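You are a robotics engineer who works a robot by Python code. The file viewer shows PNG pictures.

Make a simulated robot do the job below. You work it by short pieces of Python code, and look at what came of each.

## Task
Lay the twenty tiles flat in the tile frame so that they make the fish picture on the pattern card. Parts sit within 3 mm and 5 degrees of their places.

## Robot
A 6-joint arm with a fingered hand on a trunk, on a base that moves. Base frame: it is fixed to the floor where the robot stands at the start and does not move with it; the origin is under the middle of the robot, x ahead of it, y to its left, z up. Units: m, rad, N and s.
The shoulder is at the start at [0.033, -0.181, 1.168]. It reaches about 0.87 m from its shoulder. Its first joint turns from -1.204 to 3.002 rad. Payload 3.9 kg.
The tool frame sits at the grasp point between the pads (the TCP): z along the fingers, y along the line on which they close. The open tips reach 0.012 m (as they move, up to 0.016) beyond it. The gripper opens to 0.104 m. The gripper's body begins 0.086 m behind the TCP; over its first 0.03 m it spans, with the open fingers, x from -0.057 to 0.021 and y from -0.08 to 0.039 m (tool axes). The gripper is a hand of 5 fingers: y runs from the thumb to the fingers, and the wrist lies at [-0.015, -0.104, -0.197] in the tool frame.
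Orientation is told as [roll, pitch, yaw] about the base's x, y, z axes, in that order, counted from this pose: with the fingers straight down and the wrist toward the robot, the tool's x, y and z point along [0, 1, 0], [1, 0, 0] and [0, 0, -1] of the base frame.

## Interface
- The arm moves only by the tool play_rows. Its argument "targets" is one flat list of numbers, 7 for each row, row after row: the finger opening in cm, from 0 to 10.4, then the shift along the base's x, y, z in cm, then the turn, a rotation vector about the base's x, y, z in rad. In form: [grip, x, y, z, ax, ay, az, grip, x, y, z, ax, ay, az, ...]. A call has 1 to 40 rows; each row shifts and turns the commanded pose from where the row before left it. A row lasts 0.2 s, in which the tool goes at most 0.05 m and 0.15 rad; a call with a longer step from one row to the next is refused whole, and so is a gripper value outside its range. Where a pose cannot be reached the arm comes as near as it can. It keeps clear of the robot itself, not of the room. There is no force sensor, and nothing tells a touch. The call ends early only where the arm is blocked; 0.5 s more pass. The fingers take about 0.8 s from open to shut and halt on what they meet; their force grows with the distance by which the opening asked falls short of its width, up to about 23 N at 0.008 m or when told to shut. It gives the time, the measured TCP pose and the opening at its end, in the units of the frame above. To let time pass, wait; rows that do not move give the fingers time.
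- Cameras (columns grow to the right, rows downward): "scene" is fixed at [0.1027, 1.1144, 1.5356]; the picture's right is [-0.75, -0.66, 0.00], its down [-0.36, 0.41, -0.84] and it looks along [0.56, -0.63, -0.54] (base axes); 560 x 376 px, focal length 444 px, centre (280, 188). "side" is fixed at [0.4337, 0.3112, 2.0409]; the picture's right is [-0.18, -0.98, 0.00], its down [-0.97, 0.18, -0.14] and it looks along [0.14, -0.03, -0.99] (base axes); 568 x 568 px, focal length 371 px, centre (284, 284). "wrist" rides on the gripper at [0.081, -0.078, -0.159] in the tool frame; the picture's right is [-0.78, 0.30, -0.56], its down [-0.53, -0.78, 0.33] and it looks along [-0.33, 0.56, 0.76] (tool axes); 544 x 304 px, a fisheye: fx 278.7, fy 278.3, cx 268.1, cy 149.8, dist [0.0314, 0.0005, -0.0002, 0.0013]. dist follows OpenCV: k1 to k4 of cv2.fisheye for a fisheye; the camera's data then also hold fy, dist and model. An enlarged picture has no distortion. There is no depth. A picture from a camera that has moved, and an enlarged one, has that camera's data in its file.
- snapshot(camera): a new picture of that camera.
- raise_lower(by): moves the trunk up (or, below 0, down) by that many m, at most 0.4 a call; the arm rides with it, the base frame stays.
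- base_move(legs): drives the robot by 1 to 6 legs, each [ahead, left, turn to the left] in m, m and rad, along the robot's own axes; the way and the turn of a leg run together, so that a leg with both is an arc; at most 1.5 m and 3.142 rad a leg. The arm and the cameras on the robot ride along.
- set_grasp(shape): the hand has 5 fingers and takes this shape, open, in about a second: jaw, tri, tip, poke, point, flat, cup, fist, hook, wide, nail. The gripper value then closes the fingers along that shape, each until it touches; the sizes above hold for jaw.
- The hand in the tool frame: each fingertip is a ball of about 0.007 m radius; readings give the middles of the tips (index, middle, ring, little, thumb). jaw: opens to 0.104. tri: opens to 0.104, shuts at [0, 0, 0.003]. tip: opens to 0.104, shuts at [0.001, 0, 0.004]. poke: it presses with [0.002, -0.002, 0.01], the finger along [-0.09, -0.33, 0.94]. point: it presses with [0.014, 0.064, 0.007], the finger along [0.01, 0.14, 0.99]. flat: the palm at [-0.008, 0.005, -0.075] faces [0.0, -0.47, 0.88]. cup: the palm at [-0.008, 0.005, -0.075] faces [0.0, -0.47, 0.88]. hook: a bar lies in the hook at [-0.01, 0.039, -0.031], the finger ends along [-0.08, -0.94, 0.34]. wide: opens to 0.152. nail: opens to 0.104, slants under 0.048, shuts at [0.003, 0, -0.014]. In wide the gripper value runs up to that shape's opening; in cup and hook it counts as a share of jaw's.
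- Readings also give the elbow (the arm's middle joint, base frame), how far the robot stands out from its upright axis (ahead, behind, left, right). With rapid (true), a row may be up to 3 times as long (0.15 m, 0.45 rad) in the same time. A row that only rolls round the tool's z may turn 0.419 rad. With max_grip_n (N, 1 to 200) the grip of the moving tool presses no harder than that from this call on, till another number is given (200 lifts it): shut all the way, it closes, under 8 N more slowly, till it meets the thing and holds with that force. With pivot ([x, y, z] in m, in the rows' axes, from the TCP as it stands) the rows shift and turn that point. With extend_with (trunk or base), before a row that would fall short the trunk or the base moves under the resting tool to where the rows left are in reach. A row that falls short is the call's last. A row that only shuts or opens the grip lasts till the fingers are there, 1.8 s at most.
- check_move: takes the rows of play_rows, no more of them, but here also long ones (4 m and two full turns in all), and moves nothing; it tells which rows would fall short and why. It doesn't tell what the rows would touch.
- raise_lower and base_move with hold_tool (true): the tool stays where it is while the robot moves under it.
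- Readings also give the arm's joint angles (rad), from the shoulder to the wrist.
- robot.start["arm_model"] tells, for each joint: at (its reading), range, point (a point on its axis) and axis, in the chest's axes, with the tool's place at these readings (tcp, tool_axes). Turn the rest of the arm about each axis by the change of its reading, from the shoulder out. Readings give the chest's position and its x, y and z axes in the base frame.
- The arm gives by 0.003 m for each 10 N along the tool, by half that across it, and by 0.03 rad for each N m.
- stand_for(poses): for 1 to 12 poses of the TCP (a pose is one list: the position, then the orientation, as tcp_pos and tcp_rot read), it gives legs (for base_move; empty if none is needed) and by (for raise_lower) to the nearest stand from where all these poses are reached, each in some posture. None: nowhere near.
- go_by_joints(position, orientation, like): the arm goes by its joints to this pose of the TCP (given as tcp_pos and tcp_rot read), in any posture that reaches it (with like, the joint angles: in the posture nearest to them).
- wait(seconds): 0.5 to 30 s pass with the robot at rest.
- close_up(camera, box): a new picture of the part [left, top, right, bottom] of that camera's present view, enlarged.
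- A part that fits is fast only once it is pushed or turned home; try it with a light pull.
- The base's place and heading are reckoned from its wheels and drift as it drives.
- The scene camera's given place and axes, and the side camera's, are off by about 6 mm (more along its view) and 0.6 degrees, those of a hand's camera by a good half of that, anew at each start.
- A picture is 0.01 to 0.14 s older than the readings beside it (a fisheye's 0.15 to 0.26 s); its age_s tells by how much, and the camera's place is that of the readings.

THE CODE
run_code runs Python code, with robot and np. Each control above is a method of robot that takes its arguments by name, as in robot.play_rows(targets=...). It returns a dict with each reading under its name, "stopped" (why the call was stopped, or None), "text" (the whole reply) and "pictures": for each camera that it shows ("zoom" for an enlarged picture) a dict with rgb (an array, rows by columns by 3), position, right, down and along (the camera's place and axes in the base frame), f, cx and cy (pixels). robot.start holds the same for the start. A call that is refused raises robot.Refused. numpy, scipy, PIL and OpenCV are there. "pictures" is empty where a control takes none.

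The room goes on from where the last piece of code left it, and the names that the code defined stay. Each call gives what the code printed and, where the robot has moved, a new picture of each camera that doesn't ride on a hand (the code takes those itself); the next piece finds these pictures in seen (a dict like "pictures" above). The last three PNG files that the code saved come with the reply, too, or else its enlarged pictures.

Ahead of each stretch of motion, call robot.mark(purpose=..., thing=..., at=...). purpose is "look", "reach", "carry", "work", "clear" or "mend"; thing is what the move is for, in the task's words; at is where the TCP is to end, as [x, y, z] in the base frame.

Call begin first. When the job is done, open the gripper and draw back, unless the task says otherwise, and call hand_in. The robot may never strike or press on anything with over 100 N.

Request:
begin()

```text
The code runs in /workdir/runs/start0.
time: 0.0
tcp_pos: [0.4417, -0.2504, 1.0864]
tcp_rot: [0.003, 0.003, 0.003]
grip_width: 0.1038
shape: jaw
fingertips: [[0.0065, 0.0582, 0.0023], [-0.0105, 0.0597, 0.0043], [-0.0282, 0.059, -0.0001], [-0.0435, 0.0569, -0.0189], [-0.0004, -0.0585, 0.0025]]
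joint angles: [0.023, 2.52, 0.0, 2.435, 1.354, -0.469, 1.374]
elbow: [0.0819, -0.3732, 1.4333]
trunk travel left (down, up): [-0.275, 0.182]
robot x, y, heading: [-0.0013, 0.0004, -0.003]
stands out: [0.518, 0.284, 0.284, 0.454]
chest position: [-0.0046, -0.0047, 1.1691]
chest axes: [[0.996, 0.0003, -0.0889], [0.0, 1.0, 0.0029], [0.0889, -0.0029, 0.996]]
at 0 s; pictures: scene, side
```

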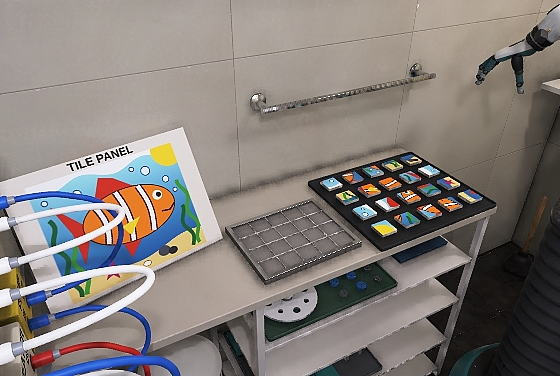

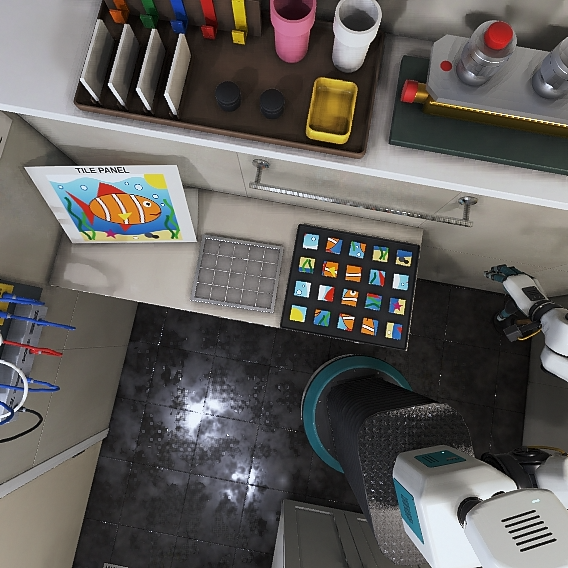

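```python
import json
print({k:v for k,v in robot.start.items() if k not in ('pictures','text')})
for k,p in robot.start['pictures'].items():
    print(k,{a:(b if a!='rgb' else b.shape) for a,b in p.items()})
from PIL import Image
def save(p,n):
    Image.fromarray(np.asarray(p['rgb'] if isinstance(p,dict) else p).astype(np.uint8)).save(n)
z1=robot.close_up(camera='side',box=[275,215,425,365])['pictures']['zoom']
z2=robot.close_up(camera='side',box=[180,215,295,330])['pictures']['zoom']
z3=robot.close_up(camera='scene',box=[0,120,230,320])['pictures']['zoom']
print({a:(b if a!='rgb' else b.shape) for a,b in z1.items()})
save(z1,'a.png');save(z2,'b.png');save(z3,'c.png')
```

```text
{'stopped': None, 'time': 0.0, 'tcp_pos': [0.4417, -0.2504, 1.0864], 'tcp_rot': [0.003, 0.003, 0.003], 'grip_width': 0.1038, 'shape': 'jaw', 'fingertips': [[0.0065, 0.0582, 0.0023], [-0.0105, 0.0597, 0.0043], [-0.0282, 0.059, -0.0001], [-0.0435, 0.0569, -0.0189], [-0.0004, -0.0585, 0.0025]], 'joint angles': [0.023, 2.52, 0.0, 2.435, 1.354, -0.469, 1.374], 'elbow': [0.0819, -0.3732, 1.4333], 'trunk travel left (down, up)': [-0.275, 0.182], 'robot x, y, heading': [-0.0013, 0.0004, -0.003], 'stands out': [0.518, 0.284, 0.284, 0.454], 'chest position': [-0.0046, -0.0047, 1.1691], 'chest axes': [[0.996, 0.0003, -0.0889], [0.0, 1.0, 0.0029], [0.0889, -0.0029, 0.996]], 'arm_model': {'at': [0.02269, 2.5206, 0.0, 2.43526, 1.3549, -0.46862, 1.37288], 'range': [[-1.15192, 2.96706], [-0.40143, 2.56563], [0.0, 0.0], [0.03491, 2.51327], [-2.86234, 2.86234], [-2.00713, 2.00713], [-3.00197, 3.00197]], 'point': [[0.039, -0.1082, 0.0013], [0.039, -0.1779, 0.0015], [0.0371, -0.2354, 0.0824], [0.0625, -0.3697, 0.2718], [0.1492, -0.3382, 0.2295], [0.3308, -0.2593, 0.1456], [0.3677, -0.2594, 0.1048]], 'axis': [[-0.0003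, -1.0, 0.0029], [-0.9997, 0.0002, -0.0234], [0.0, 0.0, 0.0], [-0.0134, 0.8149, 0.5794], [0.6635, 0.4407, -0.6046], [0.7278, -0.1931, 0.658], [0.6703, -0.0028, -0.7421]], 'slides': [False, False, False, False, False, False, False], 'tcp': [0.4524, -0.245, -0.0417], 'tool_axes': [[-0.0008, 1.0, -0.0045], [0.9961, 0.0012, 0.0887], [0.0887, -0.0044, -0.9961]]}}
scene {'position': array([0.1027, 1.1144, 1.5356]), 'right': array([-0.7495, -0.6621,  0.    ]), 'down': array([-0.3584,  0.4057, -0.8408]), 'along': array([ 0.5566, -0.6301, -0.5414]), 'f': 444.2, 'cx': 280.0, 'cy': 188.0, 'age_s': 0.061, 'rgb': (376, 560, 3)}
wrist {'position': array([ 0.3637, -0.171 ,  1.2447]), 'right': array([ 0.2983, -0.7764,  0.5553]), 'down': array([-0.7766, -0.5356, -0.3316]), 'along': array([ 0.5549, -0.3323, -0.7627]), 'f': 278.7, 'cx': 268.1, 'cy': 149.8, 'fy': 278.3, 'dist': array([ 0.0314,  0.0005, -0.0002,  0.0013]), 'model': 'fisheye', 'age_s': 0.195, 'rgb': (304, 544, 3)}
side {'position': array([0.4337, 0.3112, 2.0409]), 'right': array([-0.1801, -0.9837,  0.    ]), 'down': array([-0.9737,  0.1782, -0.1419]), 'along': array([ 0.1395, -0.0255, -0.9899]), 'f': 371.2, 'cx': 284.0, 'cy': 284.0, 'age_s': 0.07, 'rgb': (568, 568, 3)}
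{'position': array([0.4337, 0.3112, 2.0409]), 'right': array([-0.1801, -0.9837,  0.    ]), 'down': array([-0.9737,  0.1782, -0.1419]), 'along': array([ 0.1395, -0.0255, -0.9899]), 'f': 1405.8, 'cx': 34.1, 'cy': 261.3, 'age_s': 0.07, 'rgb': (568, 568, 3)}
at 0 s; pictures: a.png, b.png, c.png
```

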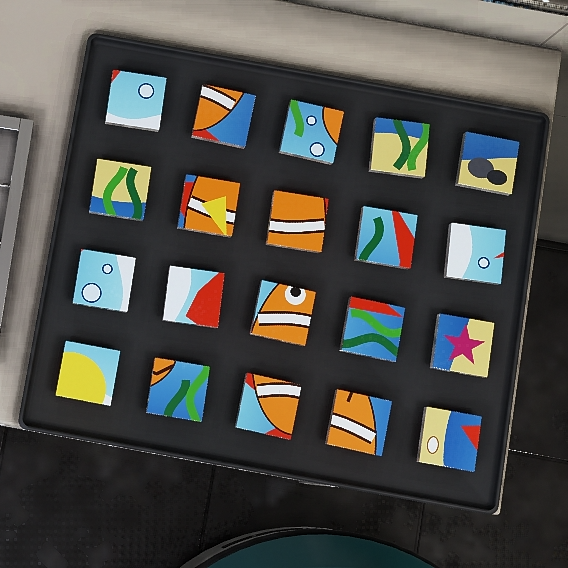

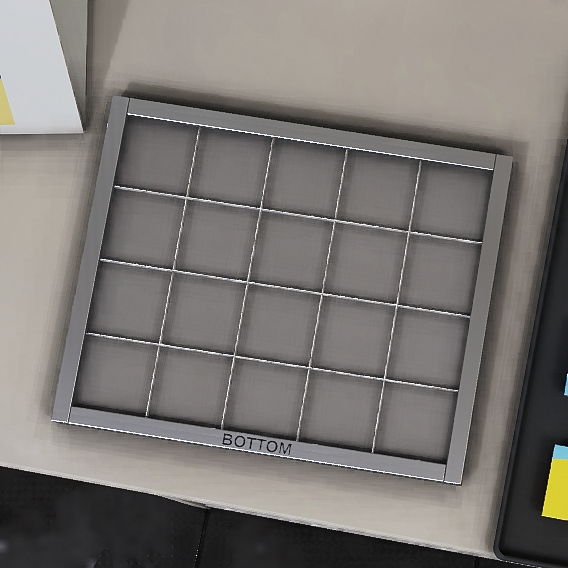

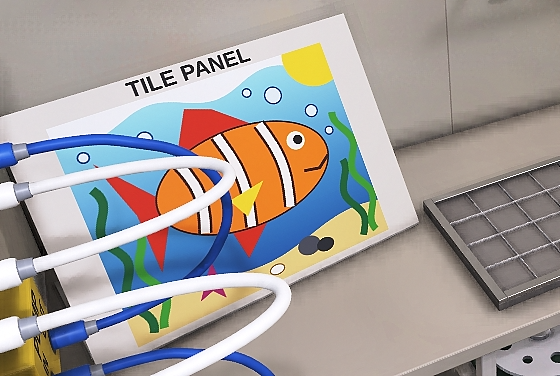

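```python
zc=robot.close_up(camera='side',box=[20,120,200,300])['pictures']['zoom']
z4=robot.close_up(camera='scene',box=[215,170,375,290])['pictures']['zoom']
z5=robot.close_up(camera='scene',box=[300,130,505,265])['pictures']['zoom']
save(zc,'a.png');save(z4,'b.png');save(z5,'c.png')
for z in (zc,z4,z5): print({a:(b if a!='rgb' else b.shape) for a,b in z.items()})
```

```text
{'position': array([0.4337, 0.3112, 2.0409]), 'right': array([-0.1801, -0.9837,  0.    ]), 'down': array([-0.9737,  0.1782, -0.1419]), 'along': array([ 0.1395, -0.0255, -0.9899]), 'f': 1171.5, 'cx': 833.1, 'cy': 517.5, 'age_s': 0.07, 'rgb': (568, 568, 3)}
{'position': array([0.1027, 1.1144, 1.5356]), 'right': array([-0.7495, -0.6621,  0.    ]), 'down': array([-0.3584,  0.4057, -0.8408]), 'along': array([ 0.5566, -0.6301, -0.5414]), 'f': 1391.8, 'cx': 233.0, 'cy': 56.4, 'age_s': 0.061, 'rgb': (376, 560, 3)}
{'position': array([0.1027, 1.1144, 1.5356]), 'right': array([-0.7495, -0.6621,  0.    ]), 'down': array([-0.3584,  0.4057, -0.8408]), 'along': array([ 0.5566, -0.6301, -0.5414]), 'f': 1213.4, 'cx': -54.6, 'cy': 162.0, 'age_s': 0.061, 'rgb': (376, 560, 3)}
at 0 s; pictures: a.png, b.png, c.png
```

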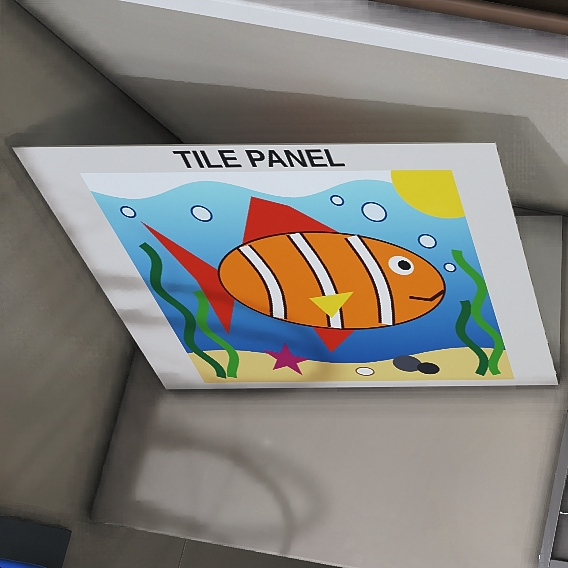

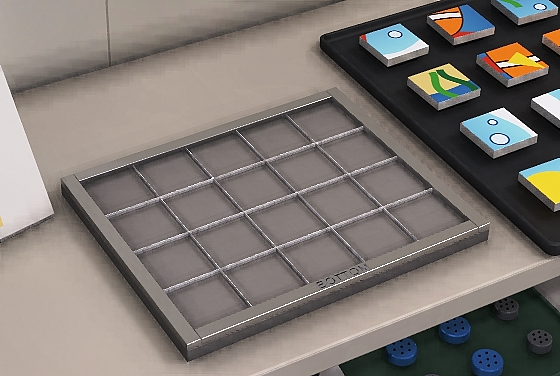

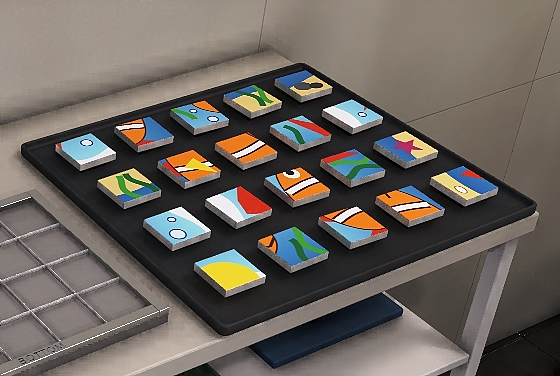

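```python
import cv2
def mosaic(cam,box,scale=6):
    H,W=robot.start['pictures'][cam]['rgb'].shape[:2]
    base=robot.start['pictures'][cam]
    l,t,r,b=box
    out=np.zeros((int((b-t)*scale),int((r-l)*scale),3),np.uint8)
    F=base['f']*scale; cx=(base['cx']-l)*scale; cy=(base['cy']-t)*scale
    w=W/scale; h=H/scale
    nx=int(np.ceil((r-l)/(w-4))); ny=int(np.ceil((b-t)/(h-4)))
    for j in range(ny):
        for i in range(nx):
            x0=l+i*(w-4)-2; y0=t+j*(h-4)-2
            x0=max(0,min(x0,W-w)); y0=max(0,min(y0,H-h))
            z=robot.close_up(camera=cam,box=[x0,y0,x0+w,y0+h])['pictures']['zoom']
            s=F/z['f']
            # pixel centres at +0.5
            M=np.array([[s,0,cx-s*z['cx']+0.5*s-0.5],[0,s,cy-s*z['cy']+0.5*s-0.5]])
            im=cv2.warpAffine(z['rgb'],M,(out.shape[1],out.shape[0]),flags=cv2.INTER_CUBIC)
            m=np.zeros(z['rgb'].shape[:2],np.uint8); m[3:-3,3:-3]=255
            m=cv2.warpAffine(m,M,(out.shape[1],out.shape[0]),flags=cv2.INTER_NEAREST)
            out[m>0]=im[m>0]
    d=dict(z); d.update(rgb=out,f=F,cx=cx,cy=cy)
    return d
Mcard=mosaic('side',[25,155,205,250])
Mtray=mosaic('side',[275,215,425,365])
Mframe=mosaic('side',[185,228,290,320])
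save(Mcard,'a.png');save(Mtray,'b.png');save(Mframe,'c.png')
```

```text
at 0 s; pictures: a.png, b.png, c.png
```

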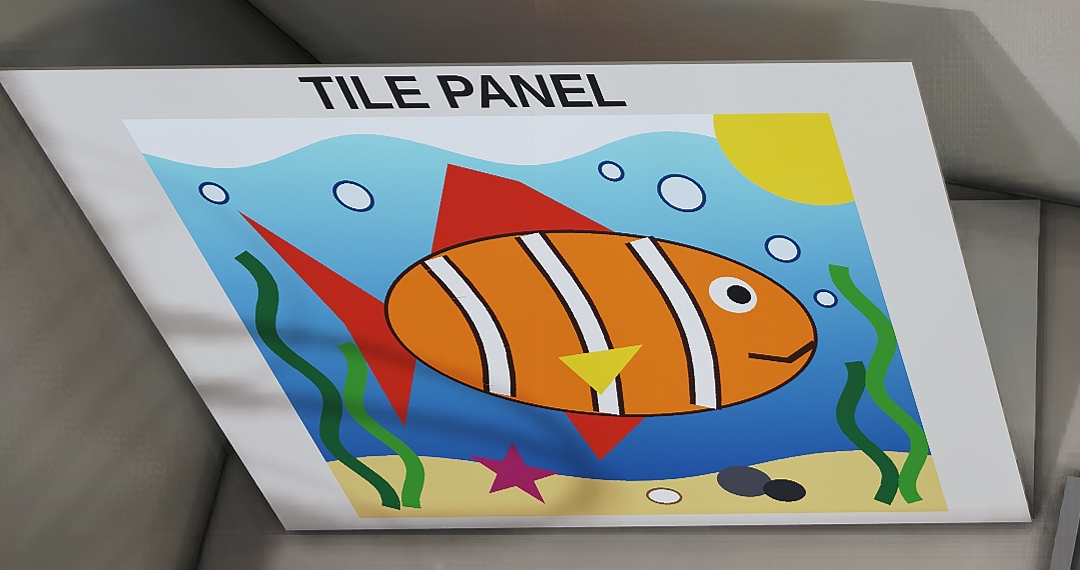

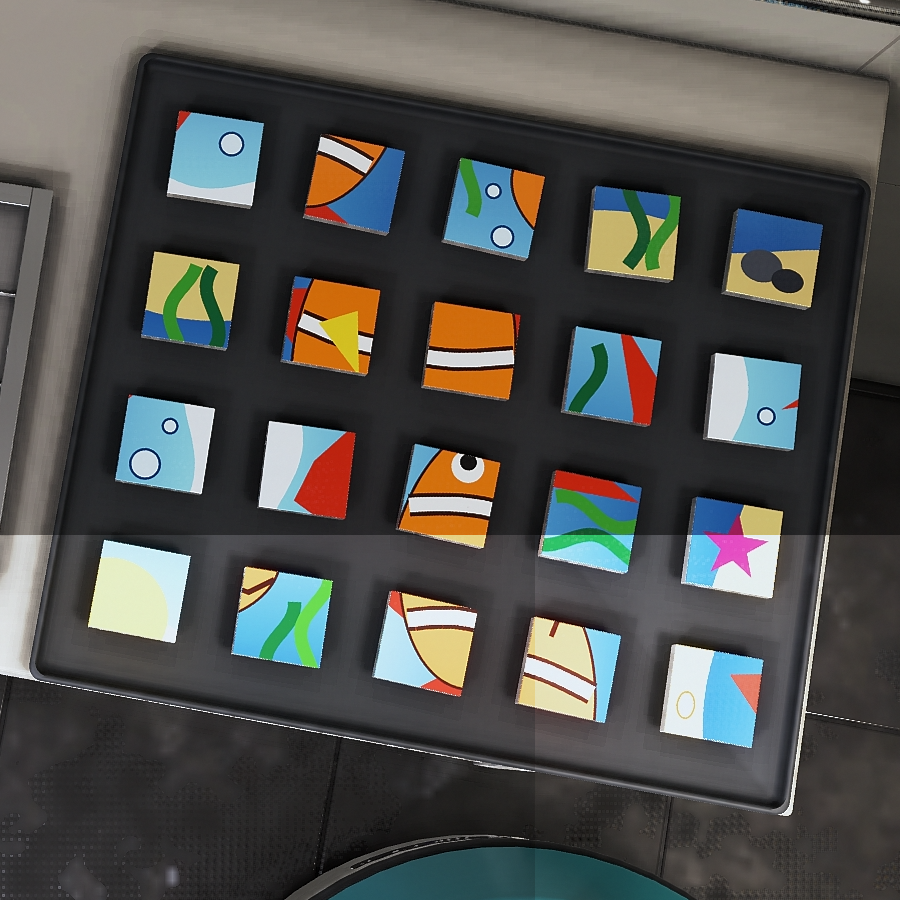

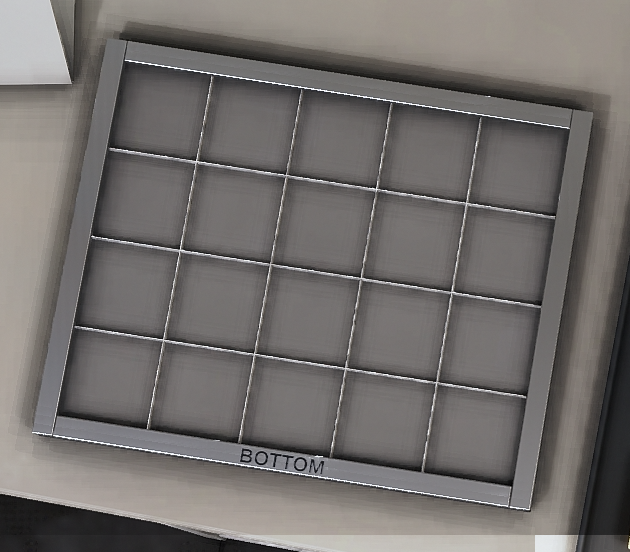

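```python
src=np.float32([[122.5,120],[828.5,112.5],[948.5,511],[360,517]])
S=200
Hc=cv2.getPerspectiveTransform(src,np.float32([[0,0],[5*S,0],[5*S,4*S],[0,4*S]]))
card=cv2.warpPerspective(Mcard['rgb'],Hc,(5*S,4*S),flags=cv2.INTER_CUBIC)
cg=card.copy()
for i in range(6): cv2.line(cg,(i*S,0),(i*S,4*S),(0,0,0),1)
for i in range(5): cv2.line(cg,(0,i*S),(5*S,i*S),(0,0,0),1)
save(cg,'a.png')
def ray(p,u,v):
    x=(u-p['cx'])/p['f']; y=(v-p['cy'])/p.get('fy',p['f'])
    if p.get('model')=='fisheye':
        td=np.hypot(x,y); th=td; k=p['dist']
        for _ in range(10):
            th=td/(1+k[0]*th**2+k[1]*th**4+k[2]*th**6+k[3]*th**8)
        s=np.tan(th)/td if td>1e-9 else 1
        x*=s;y*=s
    d=p['along']+x*p['right']+y*p['down']
    return d/np.linalg.norm(d)
def onz(p,u,v,z):
    d=ray(p,u,v); return p['position']+d*(z-p['position'][2])/d[2]
def proj(p,X):
    X=np.asarray(X,float); d=X-p['position']
    R=np.array([p['right'],p['down'],p['along']])
    c=d@np.linalg.inv(R)
    x=c[...,0]/c[...,2]; y=c[...,1]/c[...,2]
    if p.get('model')=='fisheye':
        r=np.hypot(x,y)+1e-12; th=np.arctan(r);k=p['dist']
        s=th*(1+k[0]*th**2+k[1]*th**4+k[2]*th**6+k[3]*th**8)/r
        x=x*s;y=y*s
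    return np.stack([p['cx']+p['f']*x,p['cy']+p.get('fy',p['f'])*y],-1)
def tri(obs):
    A=np.zeros((3,3));b=np.zeros(3)
    for p,u,v in obs:
        d=ray(p,u,v);M=np.eye(3)-np.outer(d,d);A+=M;b+=M@p['position']
    X=np.linalg.solve(A,b)
    return X,[np.linalg.norm(np.cross(X-p['position'],ray(p,u,v))) for p,u,v in obs]
# frame outer top corners
for a,b in [((107,39),(62,178)),((592,113),(335,88)),((530,510),(490,223)),((33,433),(187,345))]:
    print(tri([(Mframe,*a),(z4,*b)]))
for a,b in [((179,111),(55,144)),((176,642),(267,275)),((752,747),(498,184)),((823,222),(302,70))]:
    print(tri([(Mtray,*a),(z5,*b)]))
Sframe=mosaic('scene',[218,192,368,290])
Stray=mosaic('scene',[300,140,505,258])
save(Sframe,'b.png');save(Stray,'c.png')
```

```text
(array([0.8204179 , 0.51881641, 0.82189432]), [np.float64(0.0009811293149428408), np.float64(0.000981129314942765)])
(array([0.73186845, 0.25870522, 0.81943437]), [np.float64(0.0014101586397099208), np.float64(0.0014101586397099314)])
(array([0.51840707, 0.33206682, 0.822319  ]), [np.float64(0.0013065615927641016), np.float64(0.0013065615927641972)])
(array([0.60781798, 0.59246492, 0.82274974]), [np.float64(0.00011436525368957405), np.float64(0.0001143652536896453)])
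(array([0.76323548, 0.18080927, 0.82640451]), [np.float64(0.0020579683179936755), np.float64(0.0020579683179937683)])
(array([0.47137089, 0.23805355, 0.82879946]), [np.float64(0.0016489612183970268), np.float64(0.0016489612183970335)])
(array([ 0.36273196, -0.0543485 ,  0.83302519]), [np.float64(0.003919633323915913), np.float64(0.003919633323915882)])
(array([ 0.63882974, -0.16004253,  0.82508669]), [np.float64(0.004993539006069922), np.float64(0.004993539006069908)])
at 0 s; pictures: a.png, b.png, c.png
```

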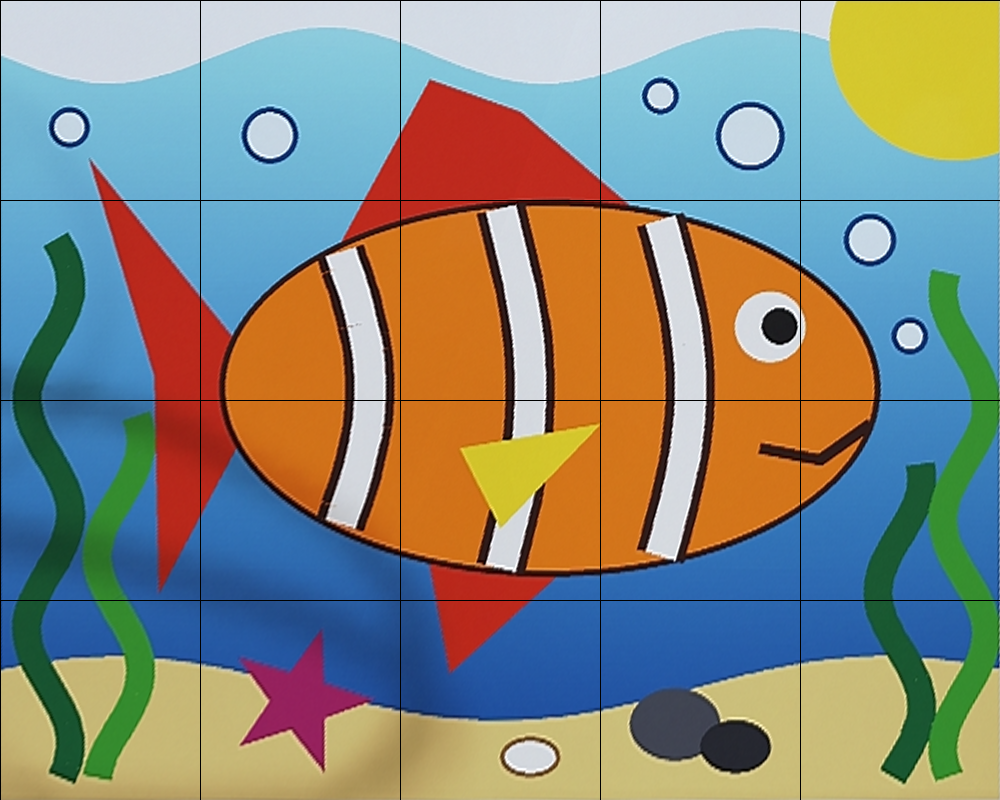

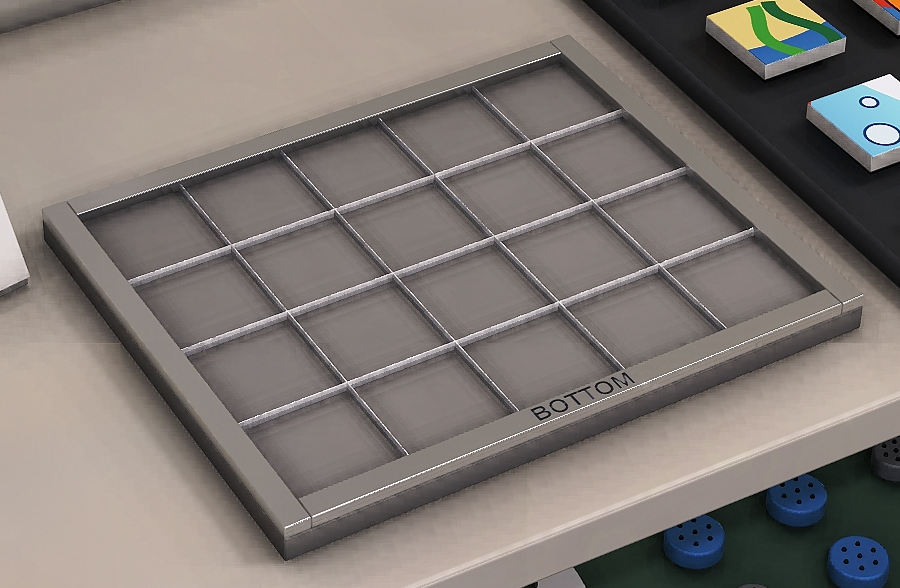

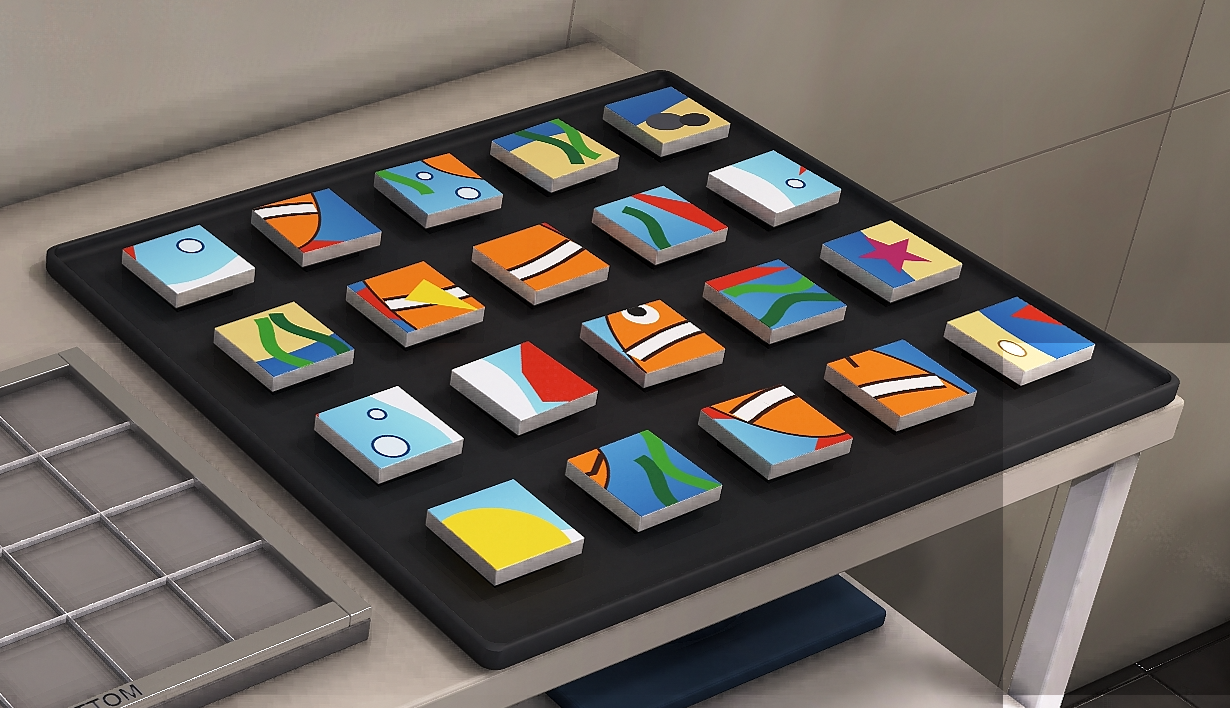

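```python
import time
sd=robot.start['pictures']['side']; sc=robot.start['pictures']['scene']; wr=robot.start['pictures']['wrist']
print('rail',tri([(sd,251,186),(sc,262,110)]),tri([(sd,472,223),(sc,435,76)]))
print('railbase',tri([(sd,261,164),(sc,257,102)]),tri([(sd,467,202),(sc,415,70)]))
print('table front right',tri([(sd,407,350),(sc,497,207)]))
h1=robot.close_up(camera='scene',box=[460,10,560,110])['pictures']['zoom']
h2=robot.close_up(camera='side',box=[270,330,568,568])['pictures']['zoom']
save(h1,'a.png');save(h2,'b.png');save(cv2.resize(wr['rgb'],None,fx=2,fy=2,interpolation=cv2.INTER_CUBIC),'c.png')
print([m for m in dir(robot) if not m.startswith('_')])
```

```text
rail (array([0.8549641 , 0.32842537, 1.07667236]), [np.float64(0.0039072374040567855), np.float64(0.003907237404056614)]) (array([ 0.64394434, -0.2426172 ,  1.07184812]), [np.float64(0.0015342476663994884), np.float64(0.0015342476663997178)])
railbase (array([0.91313811, 0.28957914, 1.07239717]), [np.float64(0.0020720650982874456), np.float64(0.0020720650982875466)]) (array([ 0.70655163, -0.23851212,  1.07815352]), [np.float64(0.006396479106484241), np.float64(0.006396479106483987)])
table front right (array([ 0.32271958, -0.07827353,  0.80115278]), [np.float64(0.003096686449591301), np.float64(0.003096686449591377)])
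['Refused', 'start']
at 0 s; pictures: a.png, b.png, c.png
```

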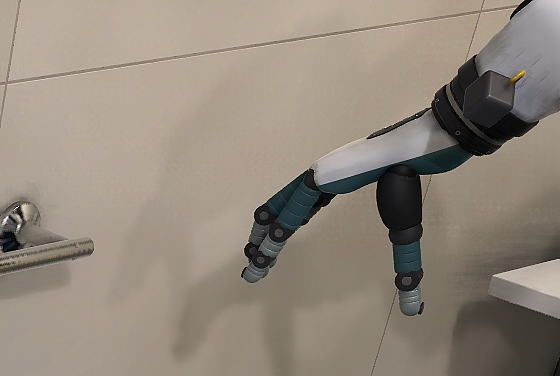

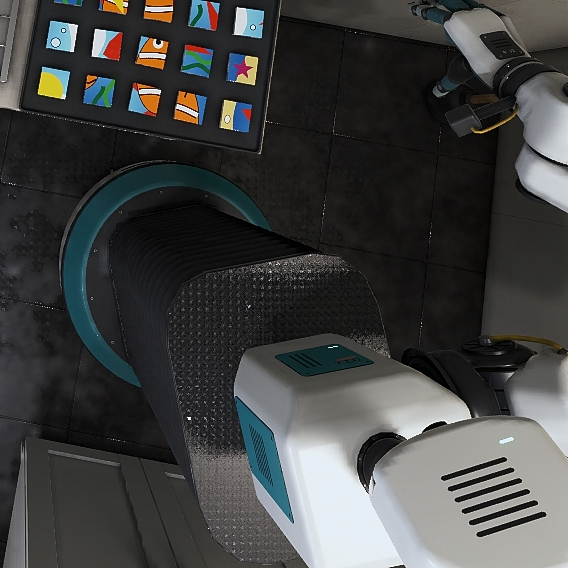

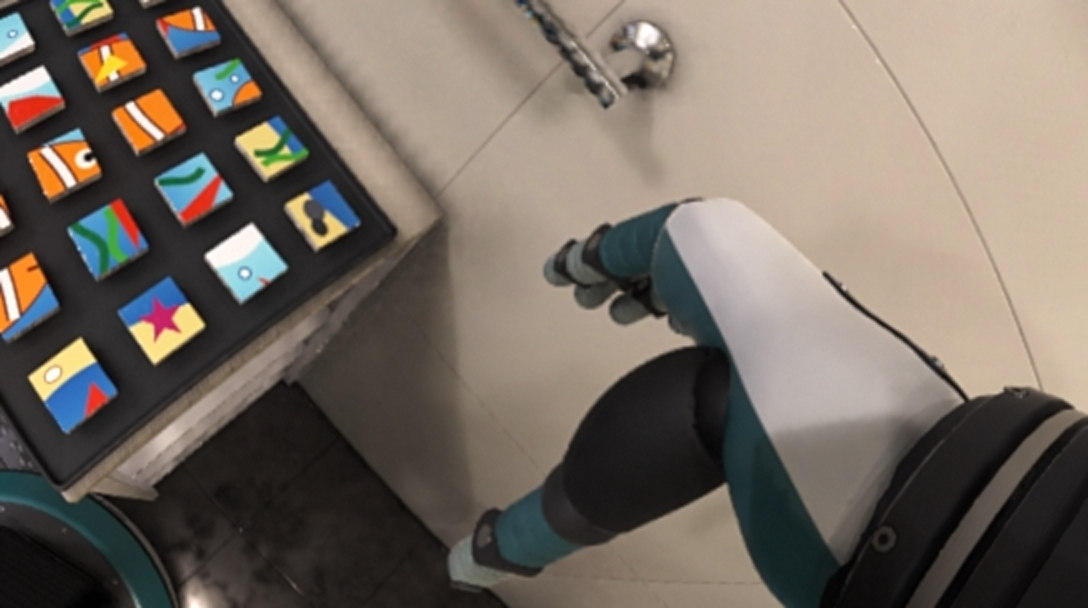

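```python
from scipy.optimize import least_squares, minimize
from scipy.spatial.transform import Rotation as Rot
from scipy import ndimage as ndi
def sample(p,X,img=None):
    uv=proj(p,X)-0.5
    img=p['rgb'] if img is None else img
    sh=uv.shape[:-1]
    uv=uv.reshape(-1,2)
    if img.ndim==2:
        return ndi.map_coordinates(img.astype(np.float32),[uv[:,1],uv[:,0]],order=1,mode='nearest').reshape(sh)
    return np.stack([ndi.map_coordinates(img[...,k].astype(np.float32),[uv[:,1],uv[:,0]],order=1,mode='nearest') for k in range(3)],-1).reshape(sh+(3,))
def axes(yaw): return np.array([np.cos(yaw),np.sin(yaw),0]),np.array([-np.sin(yaw),np.cos(yaw),0])
def topview(p,c,yaw,w,h,res):
    f,l=axes(yaw)
    xs=(np.arange(int(round(w/res)))+.5)*res-w/2; ys=(np.arange(int(round(h/res)))+.5)*res-h/2
    X=np.asarray(c)[None,None]-xs[None,:,None]*l-ys[:,None,None]*f
    uv=(proj(p,X)-0.5).astype(np.float32)
    return cv2.remap(p['rgb'],uv[...,0],uv[...,1],cv2.INTER_CUBIC)
YAW0=np.radians(-19.2)
cen=[[(216,159),(354,184),(494,208),(633,233),(773,258)],[(191,299),(331,325),(471,350),(612,375),(753,401)],[(165,444),(307,469),(449,495),(591,521),(733,547)],[(140,591),(282,617),(425,643),(569,668),(713,695)]]
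ZT=0.828
T0={}
for r in range(4):
    for c in range(5): T0[r,c]=onz(Mtray,*cen[r][c],ZT)
# one 6x zoom for each tile
TZ={}
for k,X in T0.items():
    u,v=proj(sd,X); w=568/6
    # keep the box inside the tray's bright part for even exposure
    l=np.clip(u-w/2,278,322); t=np.clip(v-w/2,222,252)
    TZ[k]=robot.close_up(camera='side',box=[l,t,l+w,t+w])['pictures']['zoom']
im=np.vstack([np.hstack([topview(TZ[r,c],T0[r,c],YAW0,.06,.06,.00025) for c in range(5)]) for r in range(4)])
save(im,'a.png')
```

```text
at 0 s; pictures: a.png
```

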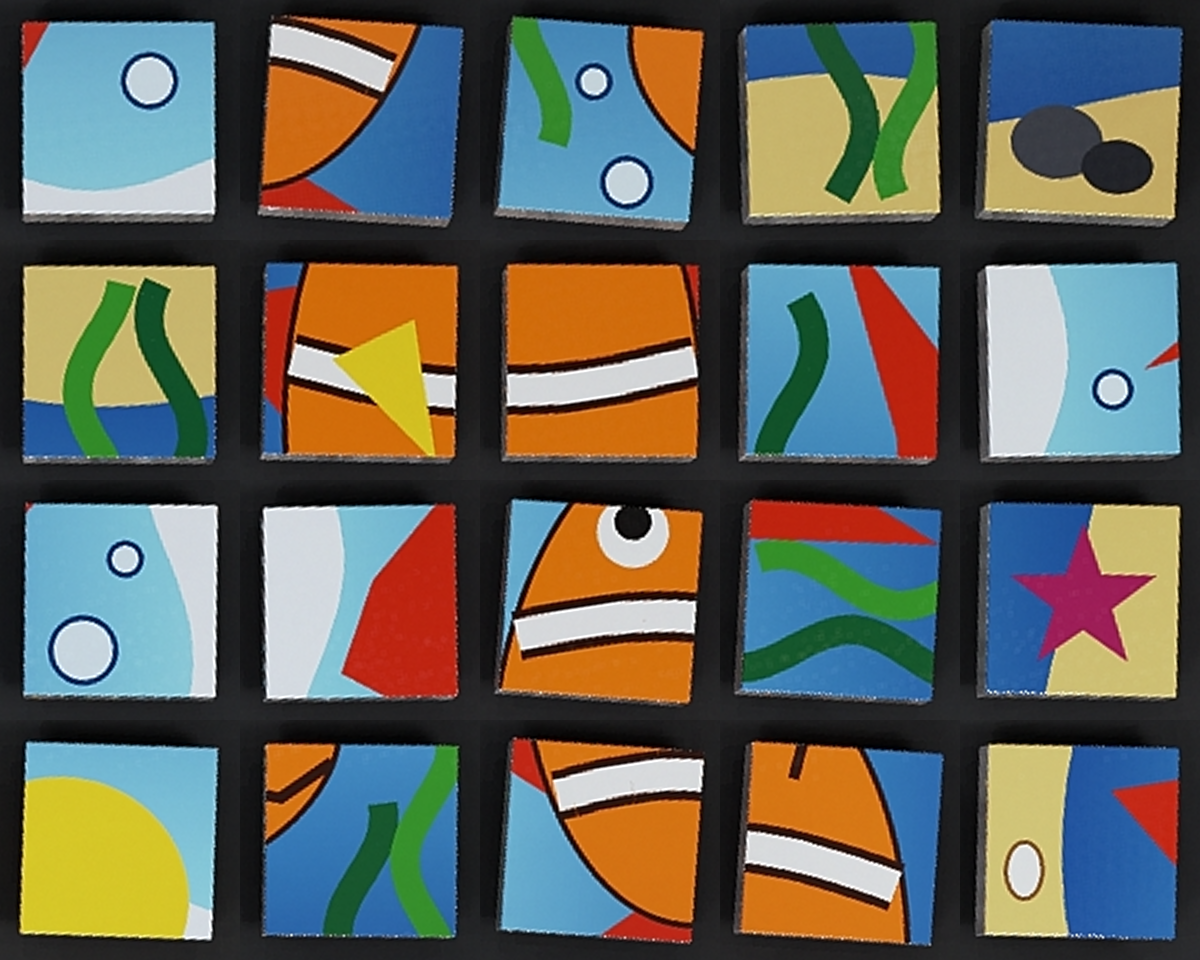

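```python
def fit_square(p,c,yaw,size,rng=0.003,free_size=True,iters=3):
    c=np.array(c,float)
    for it in range(iters):
        f,l=axes(yaw); rows=[];rhs=[]
        for n,t in ((f,l),(l,-f),(-f,-l),(-l,f)):
            ts=np.linspace(-.42,.42,40)*size; ds=np.arange(-rng,rng,0.0001)
            X=c+(size/2+ds)[None,:,None]*n+ts[:,None,None]*t
            I=sample(p,X); I=ndi.gaussian_filter(I,(1,3,0))
            # edge: where colour stops being the face's
            g=np.linalg.norm(np.gradient(I,axis=1),axis=2)
            for i,tt in enumerate(ts):
                gi=g[i]; pk=[j for j in range(2,len(ds)-2) if gi[j]>=gi[j-1] and gi[j]>gi[j+1] and gi[j]>0.55*gi.max()]
                if not pk: continue
                j=pk[0]
                rows.append([n[0],n[1],-tt,0.5]);rhs.append(ds[j])
        A=np.array(rows);b=np.array(rhs)
        if not free_size: A[:,3]=0
        s=least_squares(lambda x:A@x-b,np.zeros(4),loss='cauchy',f_scale=0.0002).x
        c[:2]+=s[:2];yaw+=s[2];size+=s[3]; rng=max(0.0012,rng*0.6)
    return c,yaw,size,np.median(np.abs(A@s-b))
TP={}
for k in T0:
    c,y,s,e=fit_square(TZ[k],T0[k],YAW0,0.048)
    TP[k]=(c,y,s)
    t=topview(TZ[k],c,y,s,s,s/48).astype(float)
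    best=[]
    for R in range(4):
        for C in range(5):
            cell=cv2.resize(card[R*S:(R+1)*S,C*S:(C+1)*S],(48,48),interpolation=cv2.INTER_AREA).astype(float)
            for q in range(4):
                d=(np.rot90(t,q)-cell)[2:-2,2:-2]
                best.append((np.abs(d).mean(),R,C,q))
    best.sort()
    TP[k]=dict(c=c,yaw=y,size=s,cell=best[0][1:3],q=best[0][3])
    print(k,np.round(c,4),round(np.degrees(y),2),round(s*1000,2),round(e*1000,2),[(round(b[0],1),)+b[1:] for b in best[:2]])
out=np.zeros((4*S,5*S,3),np.uint8)
for k,t in TP.items():
    R,C=t['cell']; out[R*S:(R+1)*S,C*S:(C+1)*S]=np.rot90(topview(TZ[k],t['c'],t['yaw'],t['size'],t['size'],t['size']/S),t['q'])
save(out,'a.png')
FZ=robot.close_up(camera='side',box=[190,226,190+568/6,226+568/6])['pictures']['zoom']
save(topview(FZ,[0.6696,0.4255,0.82],YAW0,.3,.25,.00025),'b.png')
zz=robot.close_up(camera='scene',box=[240,225,240+560/6,225+376/6])['pictures']['zoom']
save(cv2.resize(zz['rgb'],None,fx=2,fy=2,interpolation=cv2.INTER_CUBIC),'c.png')
```

```text
(0, 0) [0.7306 0.165  0.828 ] -19.06 47.96 0.01 [(np.float64(13.1), 0, 1, 2), (np.float64(21.1), 0, 0, 2)]
(0, 1) [0.7027 0.0911 0.828 ] -22.88 47.8 0.1 [(np.float64(13.9), 2, 1, 3), (np.float64(51.1), 3, 1, 1)]
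(0, 2) [0.6746 0.0175 0.828 ] -23.56 47.81 0.01 [(np.float64(16.8), 1, 4, 2), (np.float64(50.4), 2, 4, 1)]
(0, 3) [ 0.6467 -0.0561  0.828 ] -17.89 47.78 0.09 [(np.float64(12.8), 3, 4, 0), (np.float64(41.5), 3, 1, 0)]
(0, 4) [ 0.6187 -0.1297  0.828 ] -21.55 47.7 0.09 [(np.float64(17.3), 3, 3, 0), (np.float64(43.8), 3, 1, 0)]
(1, 0) [0.654  0.1939 0.828 ] -19.44 47.77 0.14 [(np.float64(11.4), 3, 0, 2), (np.float64(45.7), 3, 4, 2)]
(1, 1) [0.626  0.1203 0.828 ] -20.17 48.13 0.1 [(np.float64(13.8), 2, 2, 1), (np.float64(47.5), 1, 2, 1)]
(1, 2) [0.598  0.0464 0.828 ] -19.55 47.83 0.09 [(np.float64(13.4), 1, 2, 1), (np.float64(40.8), 1, 3, 3)]
(1, 3) [ 0.5701 -0.0272  0.828 ] -20.03 47.72 0.01 [(np.float64(11.3), 1, 0, 0), (np.float64(53.3), 2, 0, 0)]
(1, 4) [ 0.5422 -0.1008  0.828 ] -18.33 47.7 0.0 [(np.float64(6.8), 0, 0, 3), (np.float64(18.0), 0, 1, 3)]
(2, 0) [0.5771 0.2229 0.828 ] -19.77 47.97 0.0 [(np.float64(13.1), 0, 3, 1), (np.float64(20.9), 0, 1, 1)]
(2, 1) [0.5492 0.149  0.828 ] -18.31 47.92 0.01 [(np.float64(6.0), 0, 2, 3), (np.float64(60.1), 0, 0, 3)]
(2, 2) [0.5213 0.0752 0.828 ] -23.04 47.84 0.09 [(np.float64(19.0), 1, 3, 3), (np.float64(36.8), 1, 2, 1)]
(2, 3) [0.4934 0.0017 0.828 ] -22.18 47.75 0.1 [(np.float64(13.2), 2, 0, 3), (np.float64(43.1), 2, 4, 0)]
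(2, 4) [ 0.4656 -0.0719  0.828 ] -20.43 47.72 0.08 [(np.float64(11.1), 3, 1, 3), (np.float64(39.2), 3, 4, 3)]
(3, 0) [0.5004 0.2518 0.828 ] -21.15 47.99 0.0 [(np.float64(5.5), 0, 4, 2), (np.float64(39.3), 0, 4, 3)]
(3, 1) [0.4725 0.1781 0.828 ] -19.8 48.15 0.1 [(np.float64(8.7), 2, 4, 0), (np.float64(43.6), 2, 0, 3)]
(3, 2) [0.4446 0.1042 0.828 ] -23.28 47.84 0.1 [(np.float64(17.9), 1, 1, 3), (np.float64(56.5), 0, 4, 0)]
(3, 3) [0.4168 0.0306 0.828 ] -22.98 47.82 0.1 [(np.float64(13.1), 2, 3, 3), (np.float64(50.9), 1, 2, 1)]
(3, 4) [ 0.3891 -0.043   0.828 ] -20.44 47.73 0.09 [(np.float64(13.1), 3, 2, 1), (np.float64(45.1), 3, 1, 1)]
at 0 s; pictures: a.png, b.png, c.png
```

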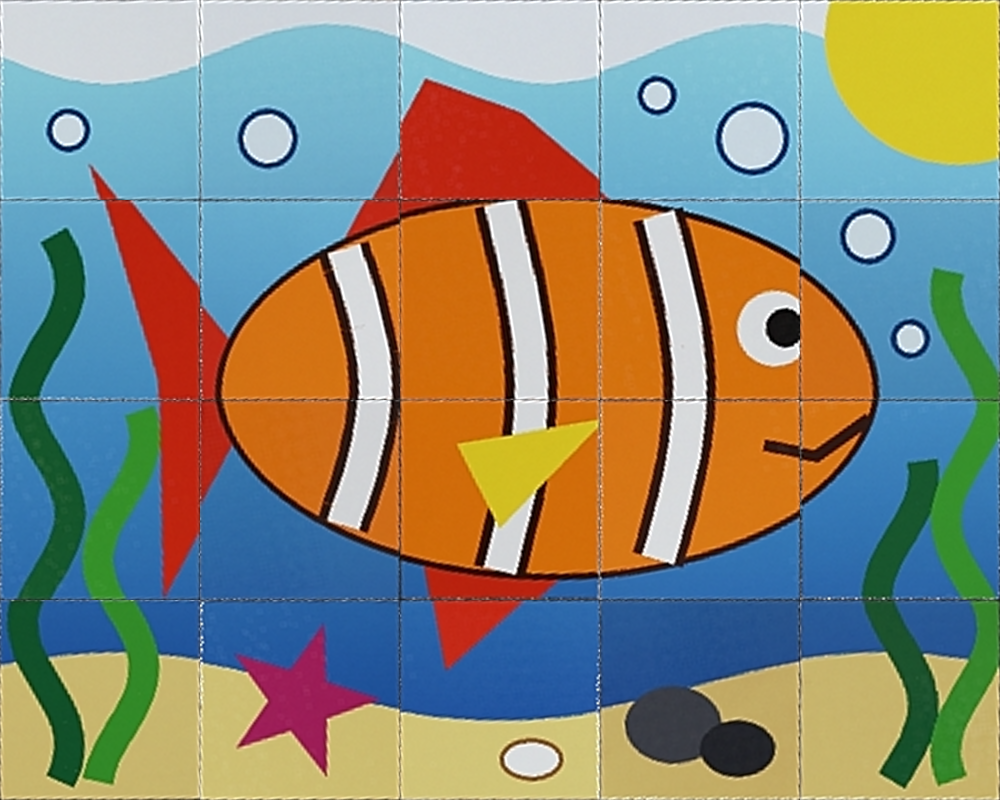

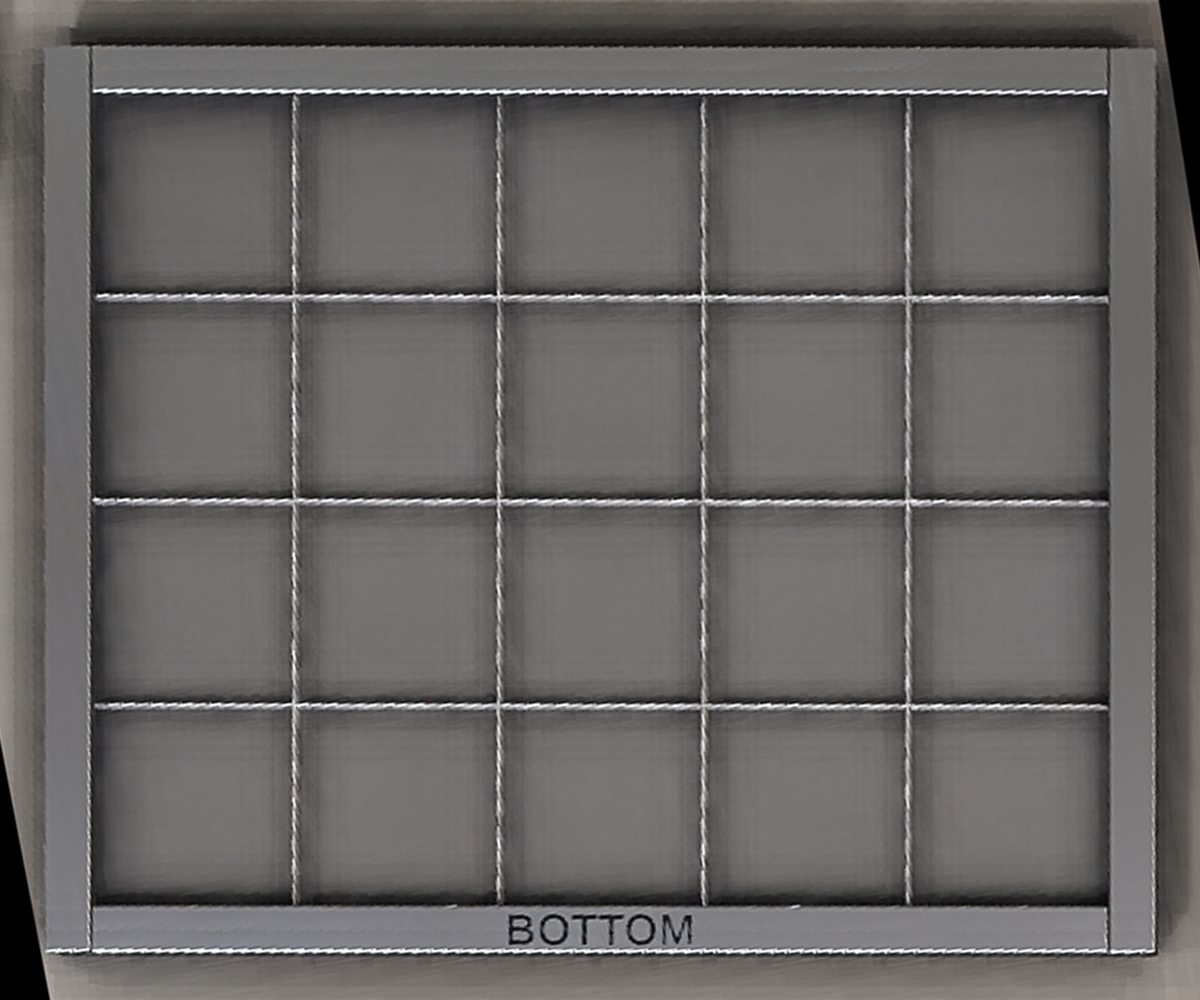

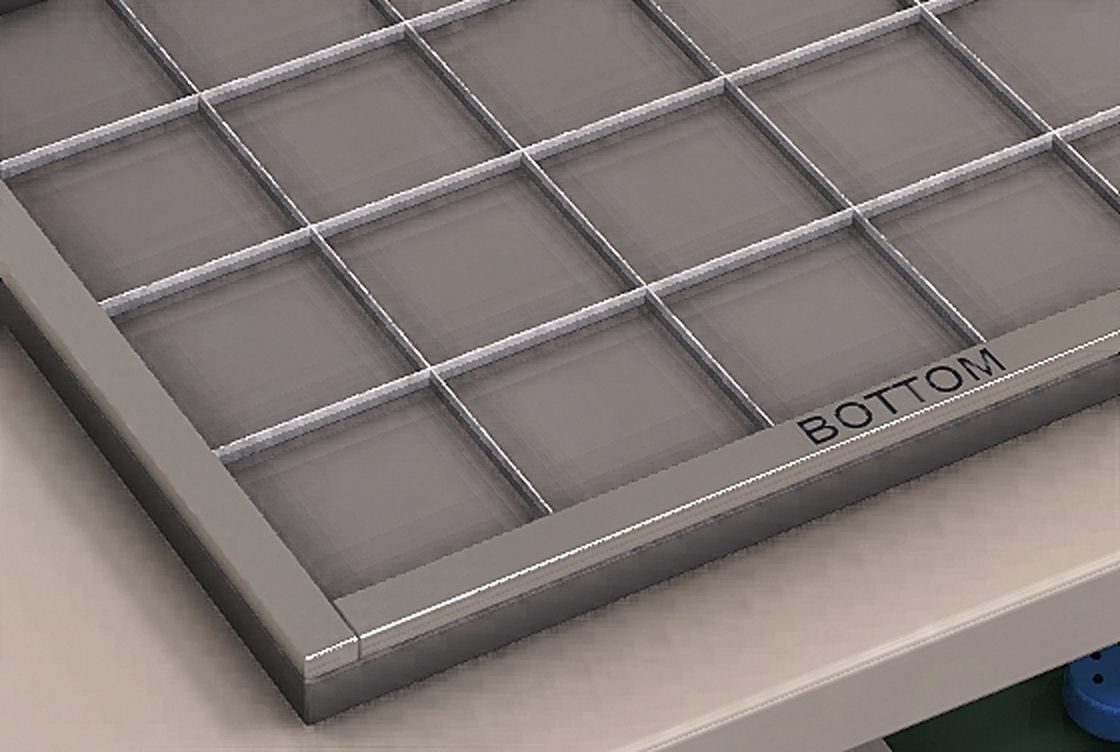

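```python
YT=np.radians(-20)
def uv(X): 
    f,l=axes(YT); X=np.asarray(X); return np.array([X[:2]@f[:2],X[:2]@l[:2],X[2]])
def xy(u,v,z):
    f,l=axes(YT); return f*u+l*v+np.array([0,0,z])
tv=topview(sd,xy(0.1,0.5,0),YT,2.6,2.0,0.0025)
def px(u,v): return (int((0.5+1.3-v)/0.0025),int((0.1+1.0-u)/0.0025))
for u in np.arange(-.8,1.01,.2): cv2.line(tv,px(u,-.8),px(u,1.8),(0,255,0),1); cv2.putText(tv,'%.1f'%u,px(u,1.8),0,.5,(255,255,0),1)
for v in np.arange(-.6,1.7,.2): cv2.line(tv,px(-.9,v),px(1.1,v),(0,255,0),1); cv2.putText(tv,'%.1f'%v,px(-.88,v),0,.5,(255,255,0),1)
save(tv,'a.png')
r1=robot.close_up(camera='side',box=[240,140,490,250])['pictures']['zoom']
r2=robot.close_up(camera='scene',box=[240,40,450,130])['pictures']['zoom']
save(r1,'b.png');save(r2,'c.png')
print(robot.stand_for(poses=[[0.77,0.51,0.84,0,0,-0.34],[0.62,-0.13,0.84,0,0,-0.34],[0.39,-0.043,0.84,0,0,-0.34],[0.63,0.55,0.84,0,0,1.23],[0.73,0.165,0.84,0,0,1.23]]))
```

```text
{'stopped': None, 'text': 'legs: None\nby: None', 'legs': None, 'by': None, 'pictures': {}}
at 0 s; pictures: scene, side, a.png, b.png, c.png
```

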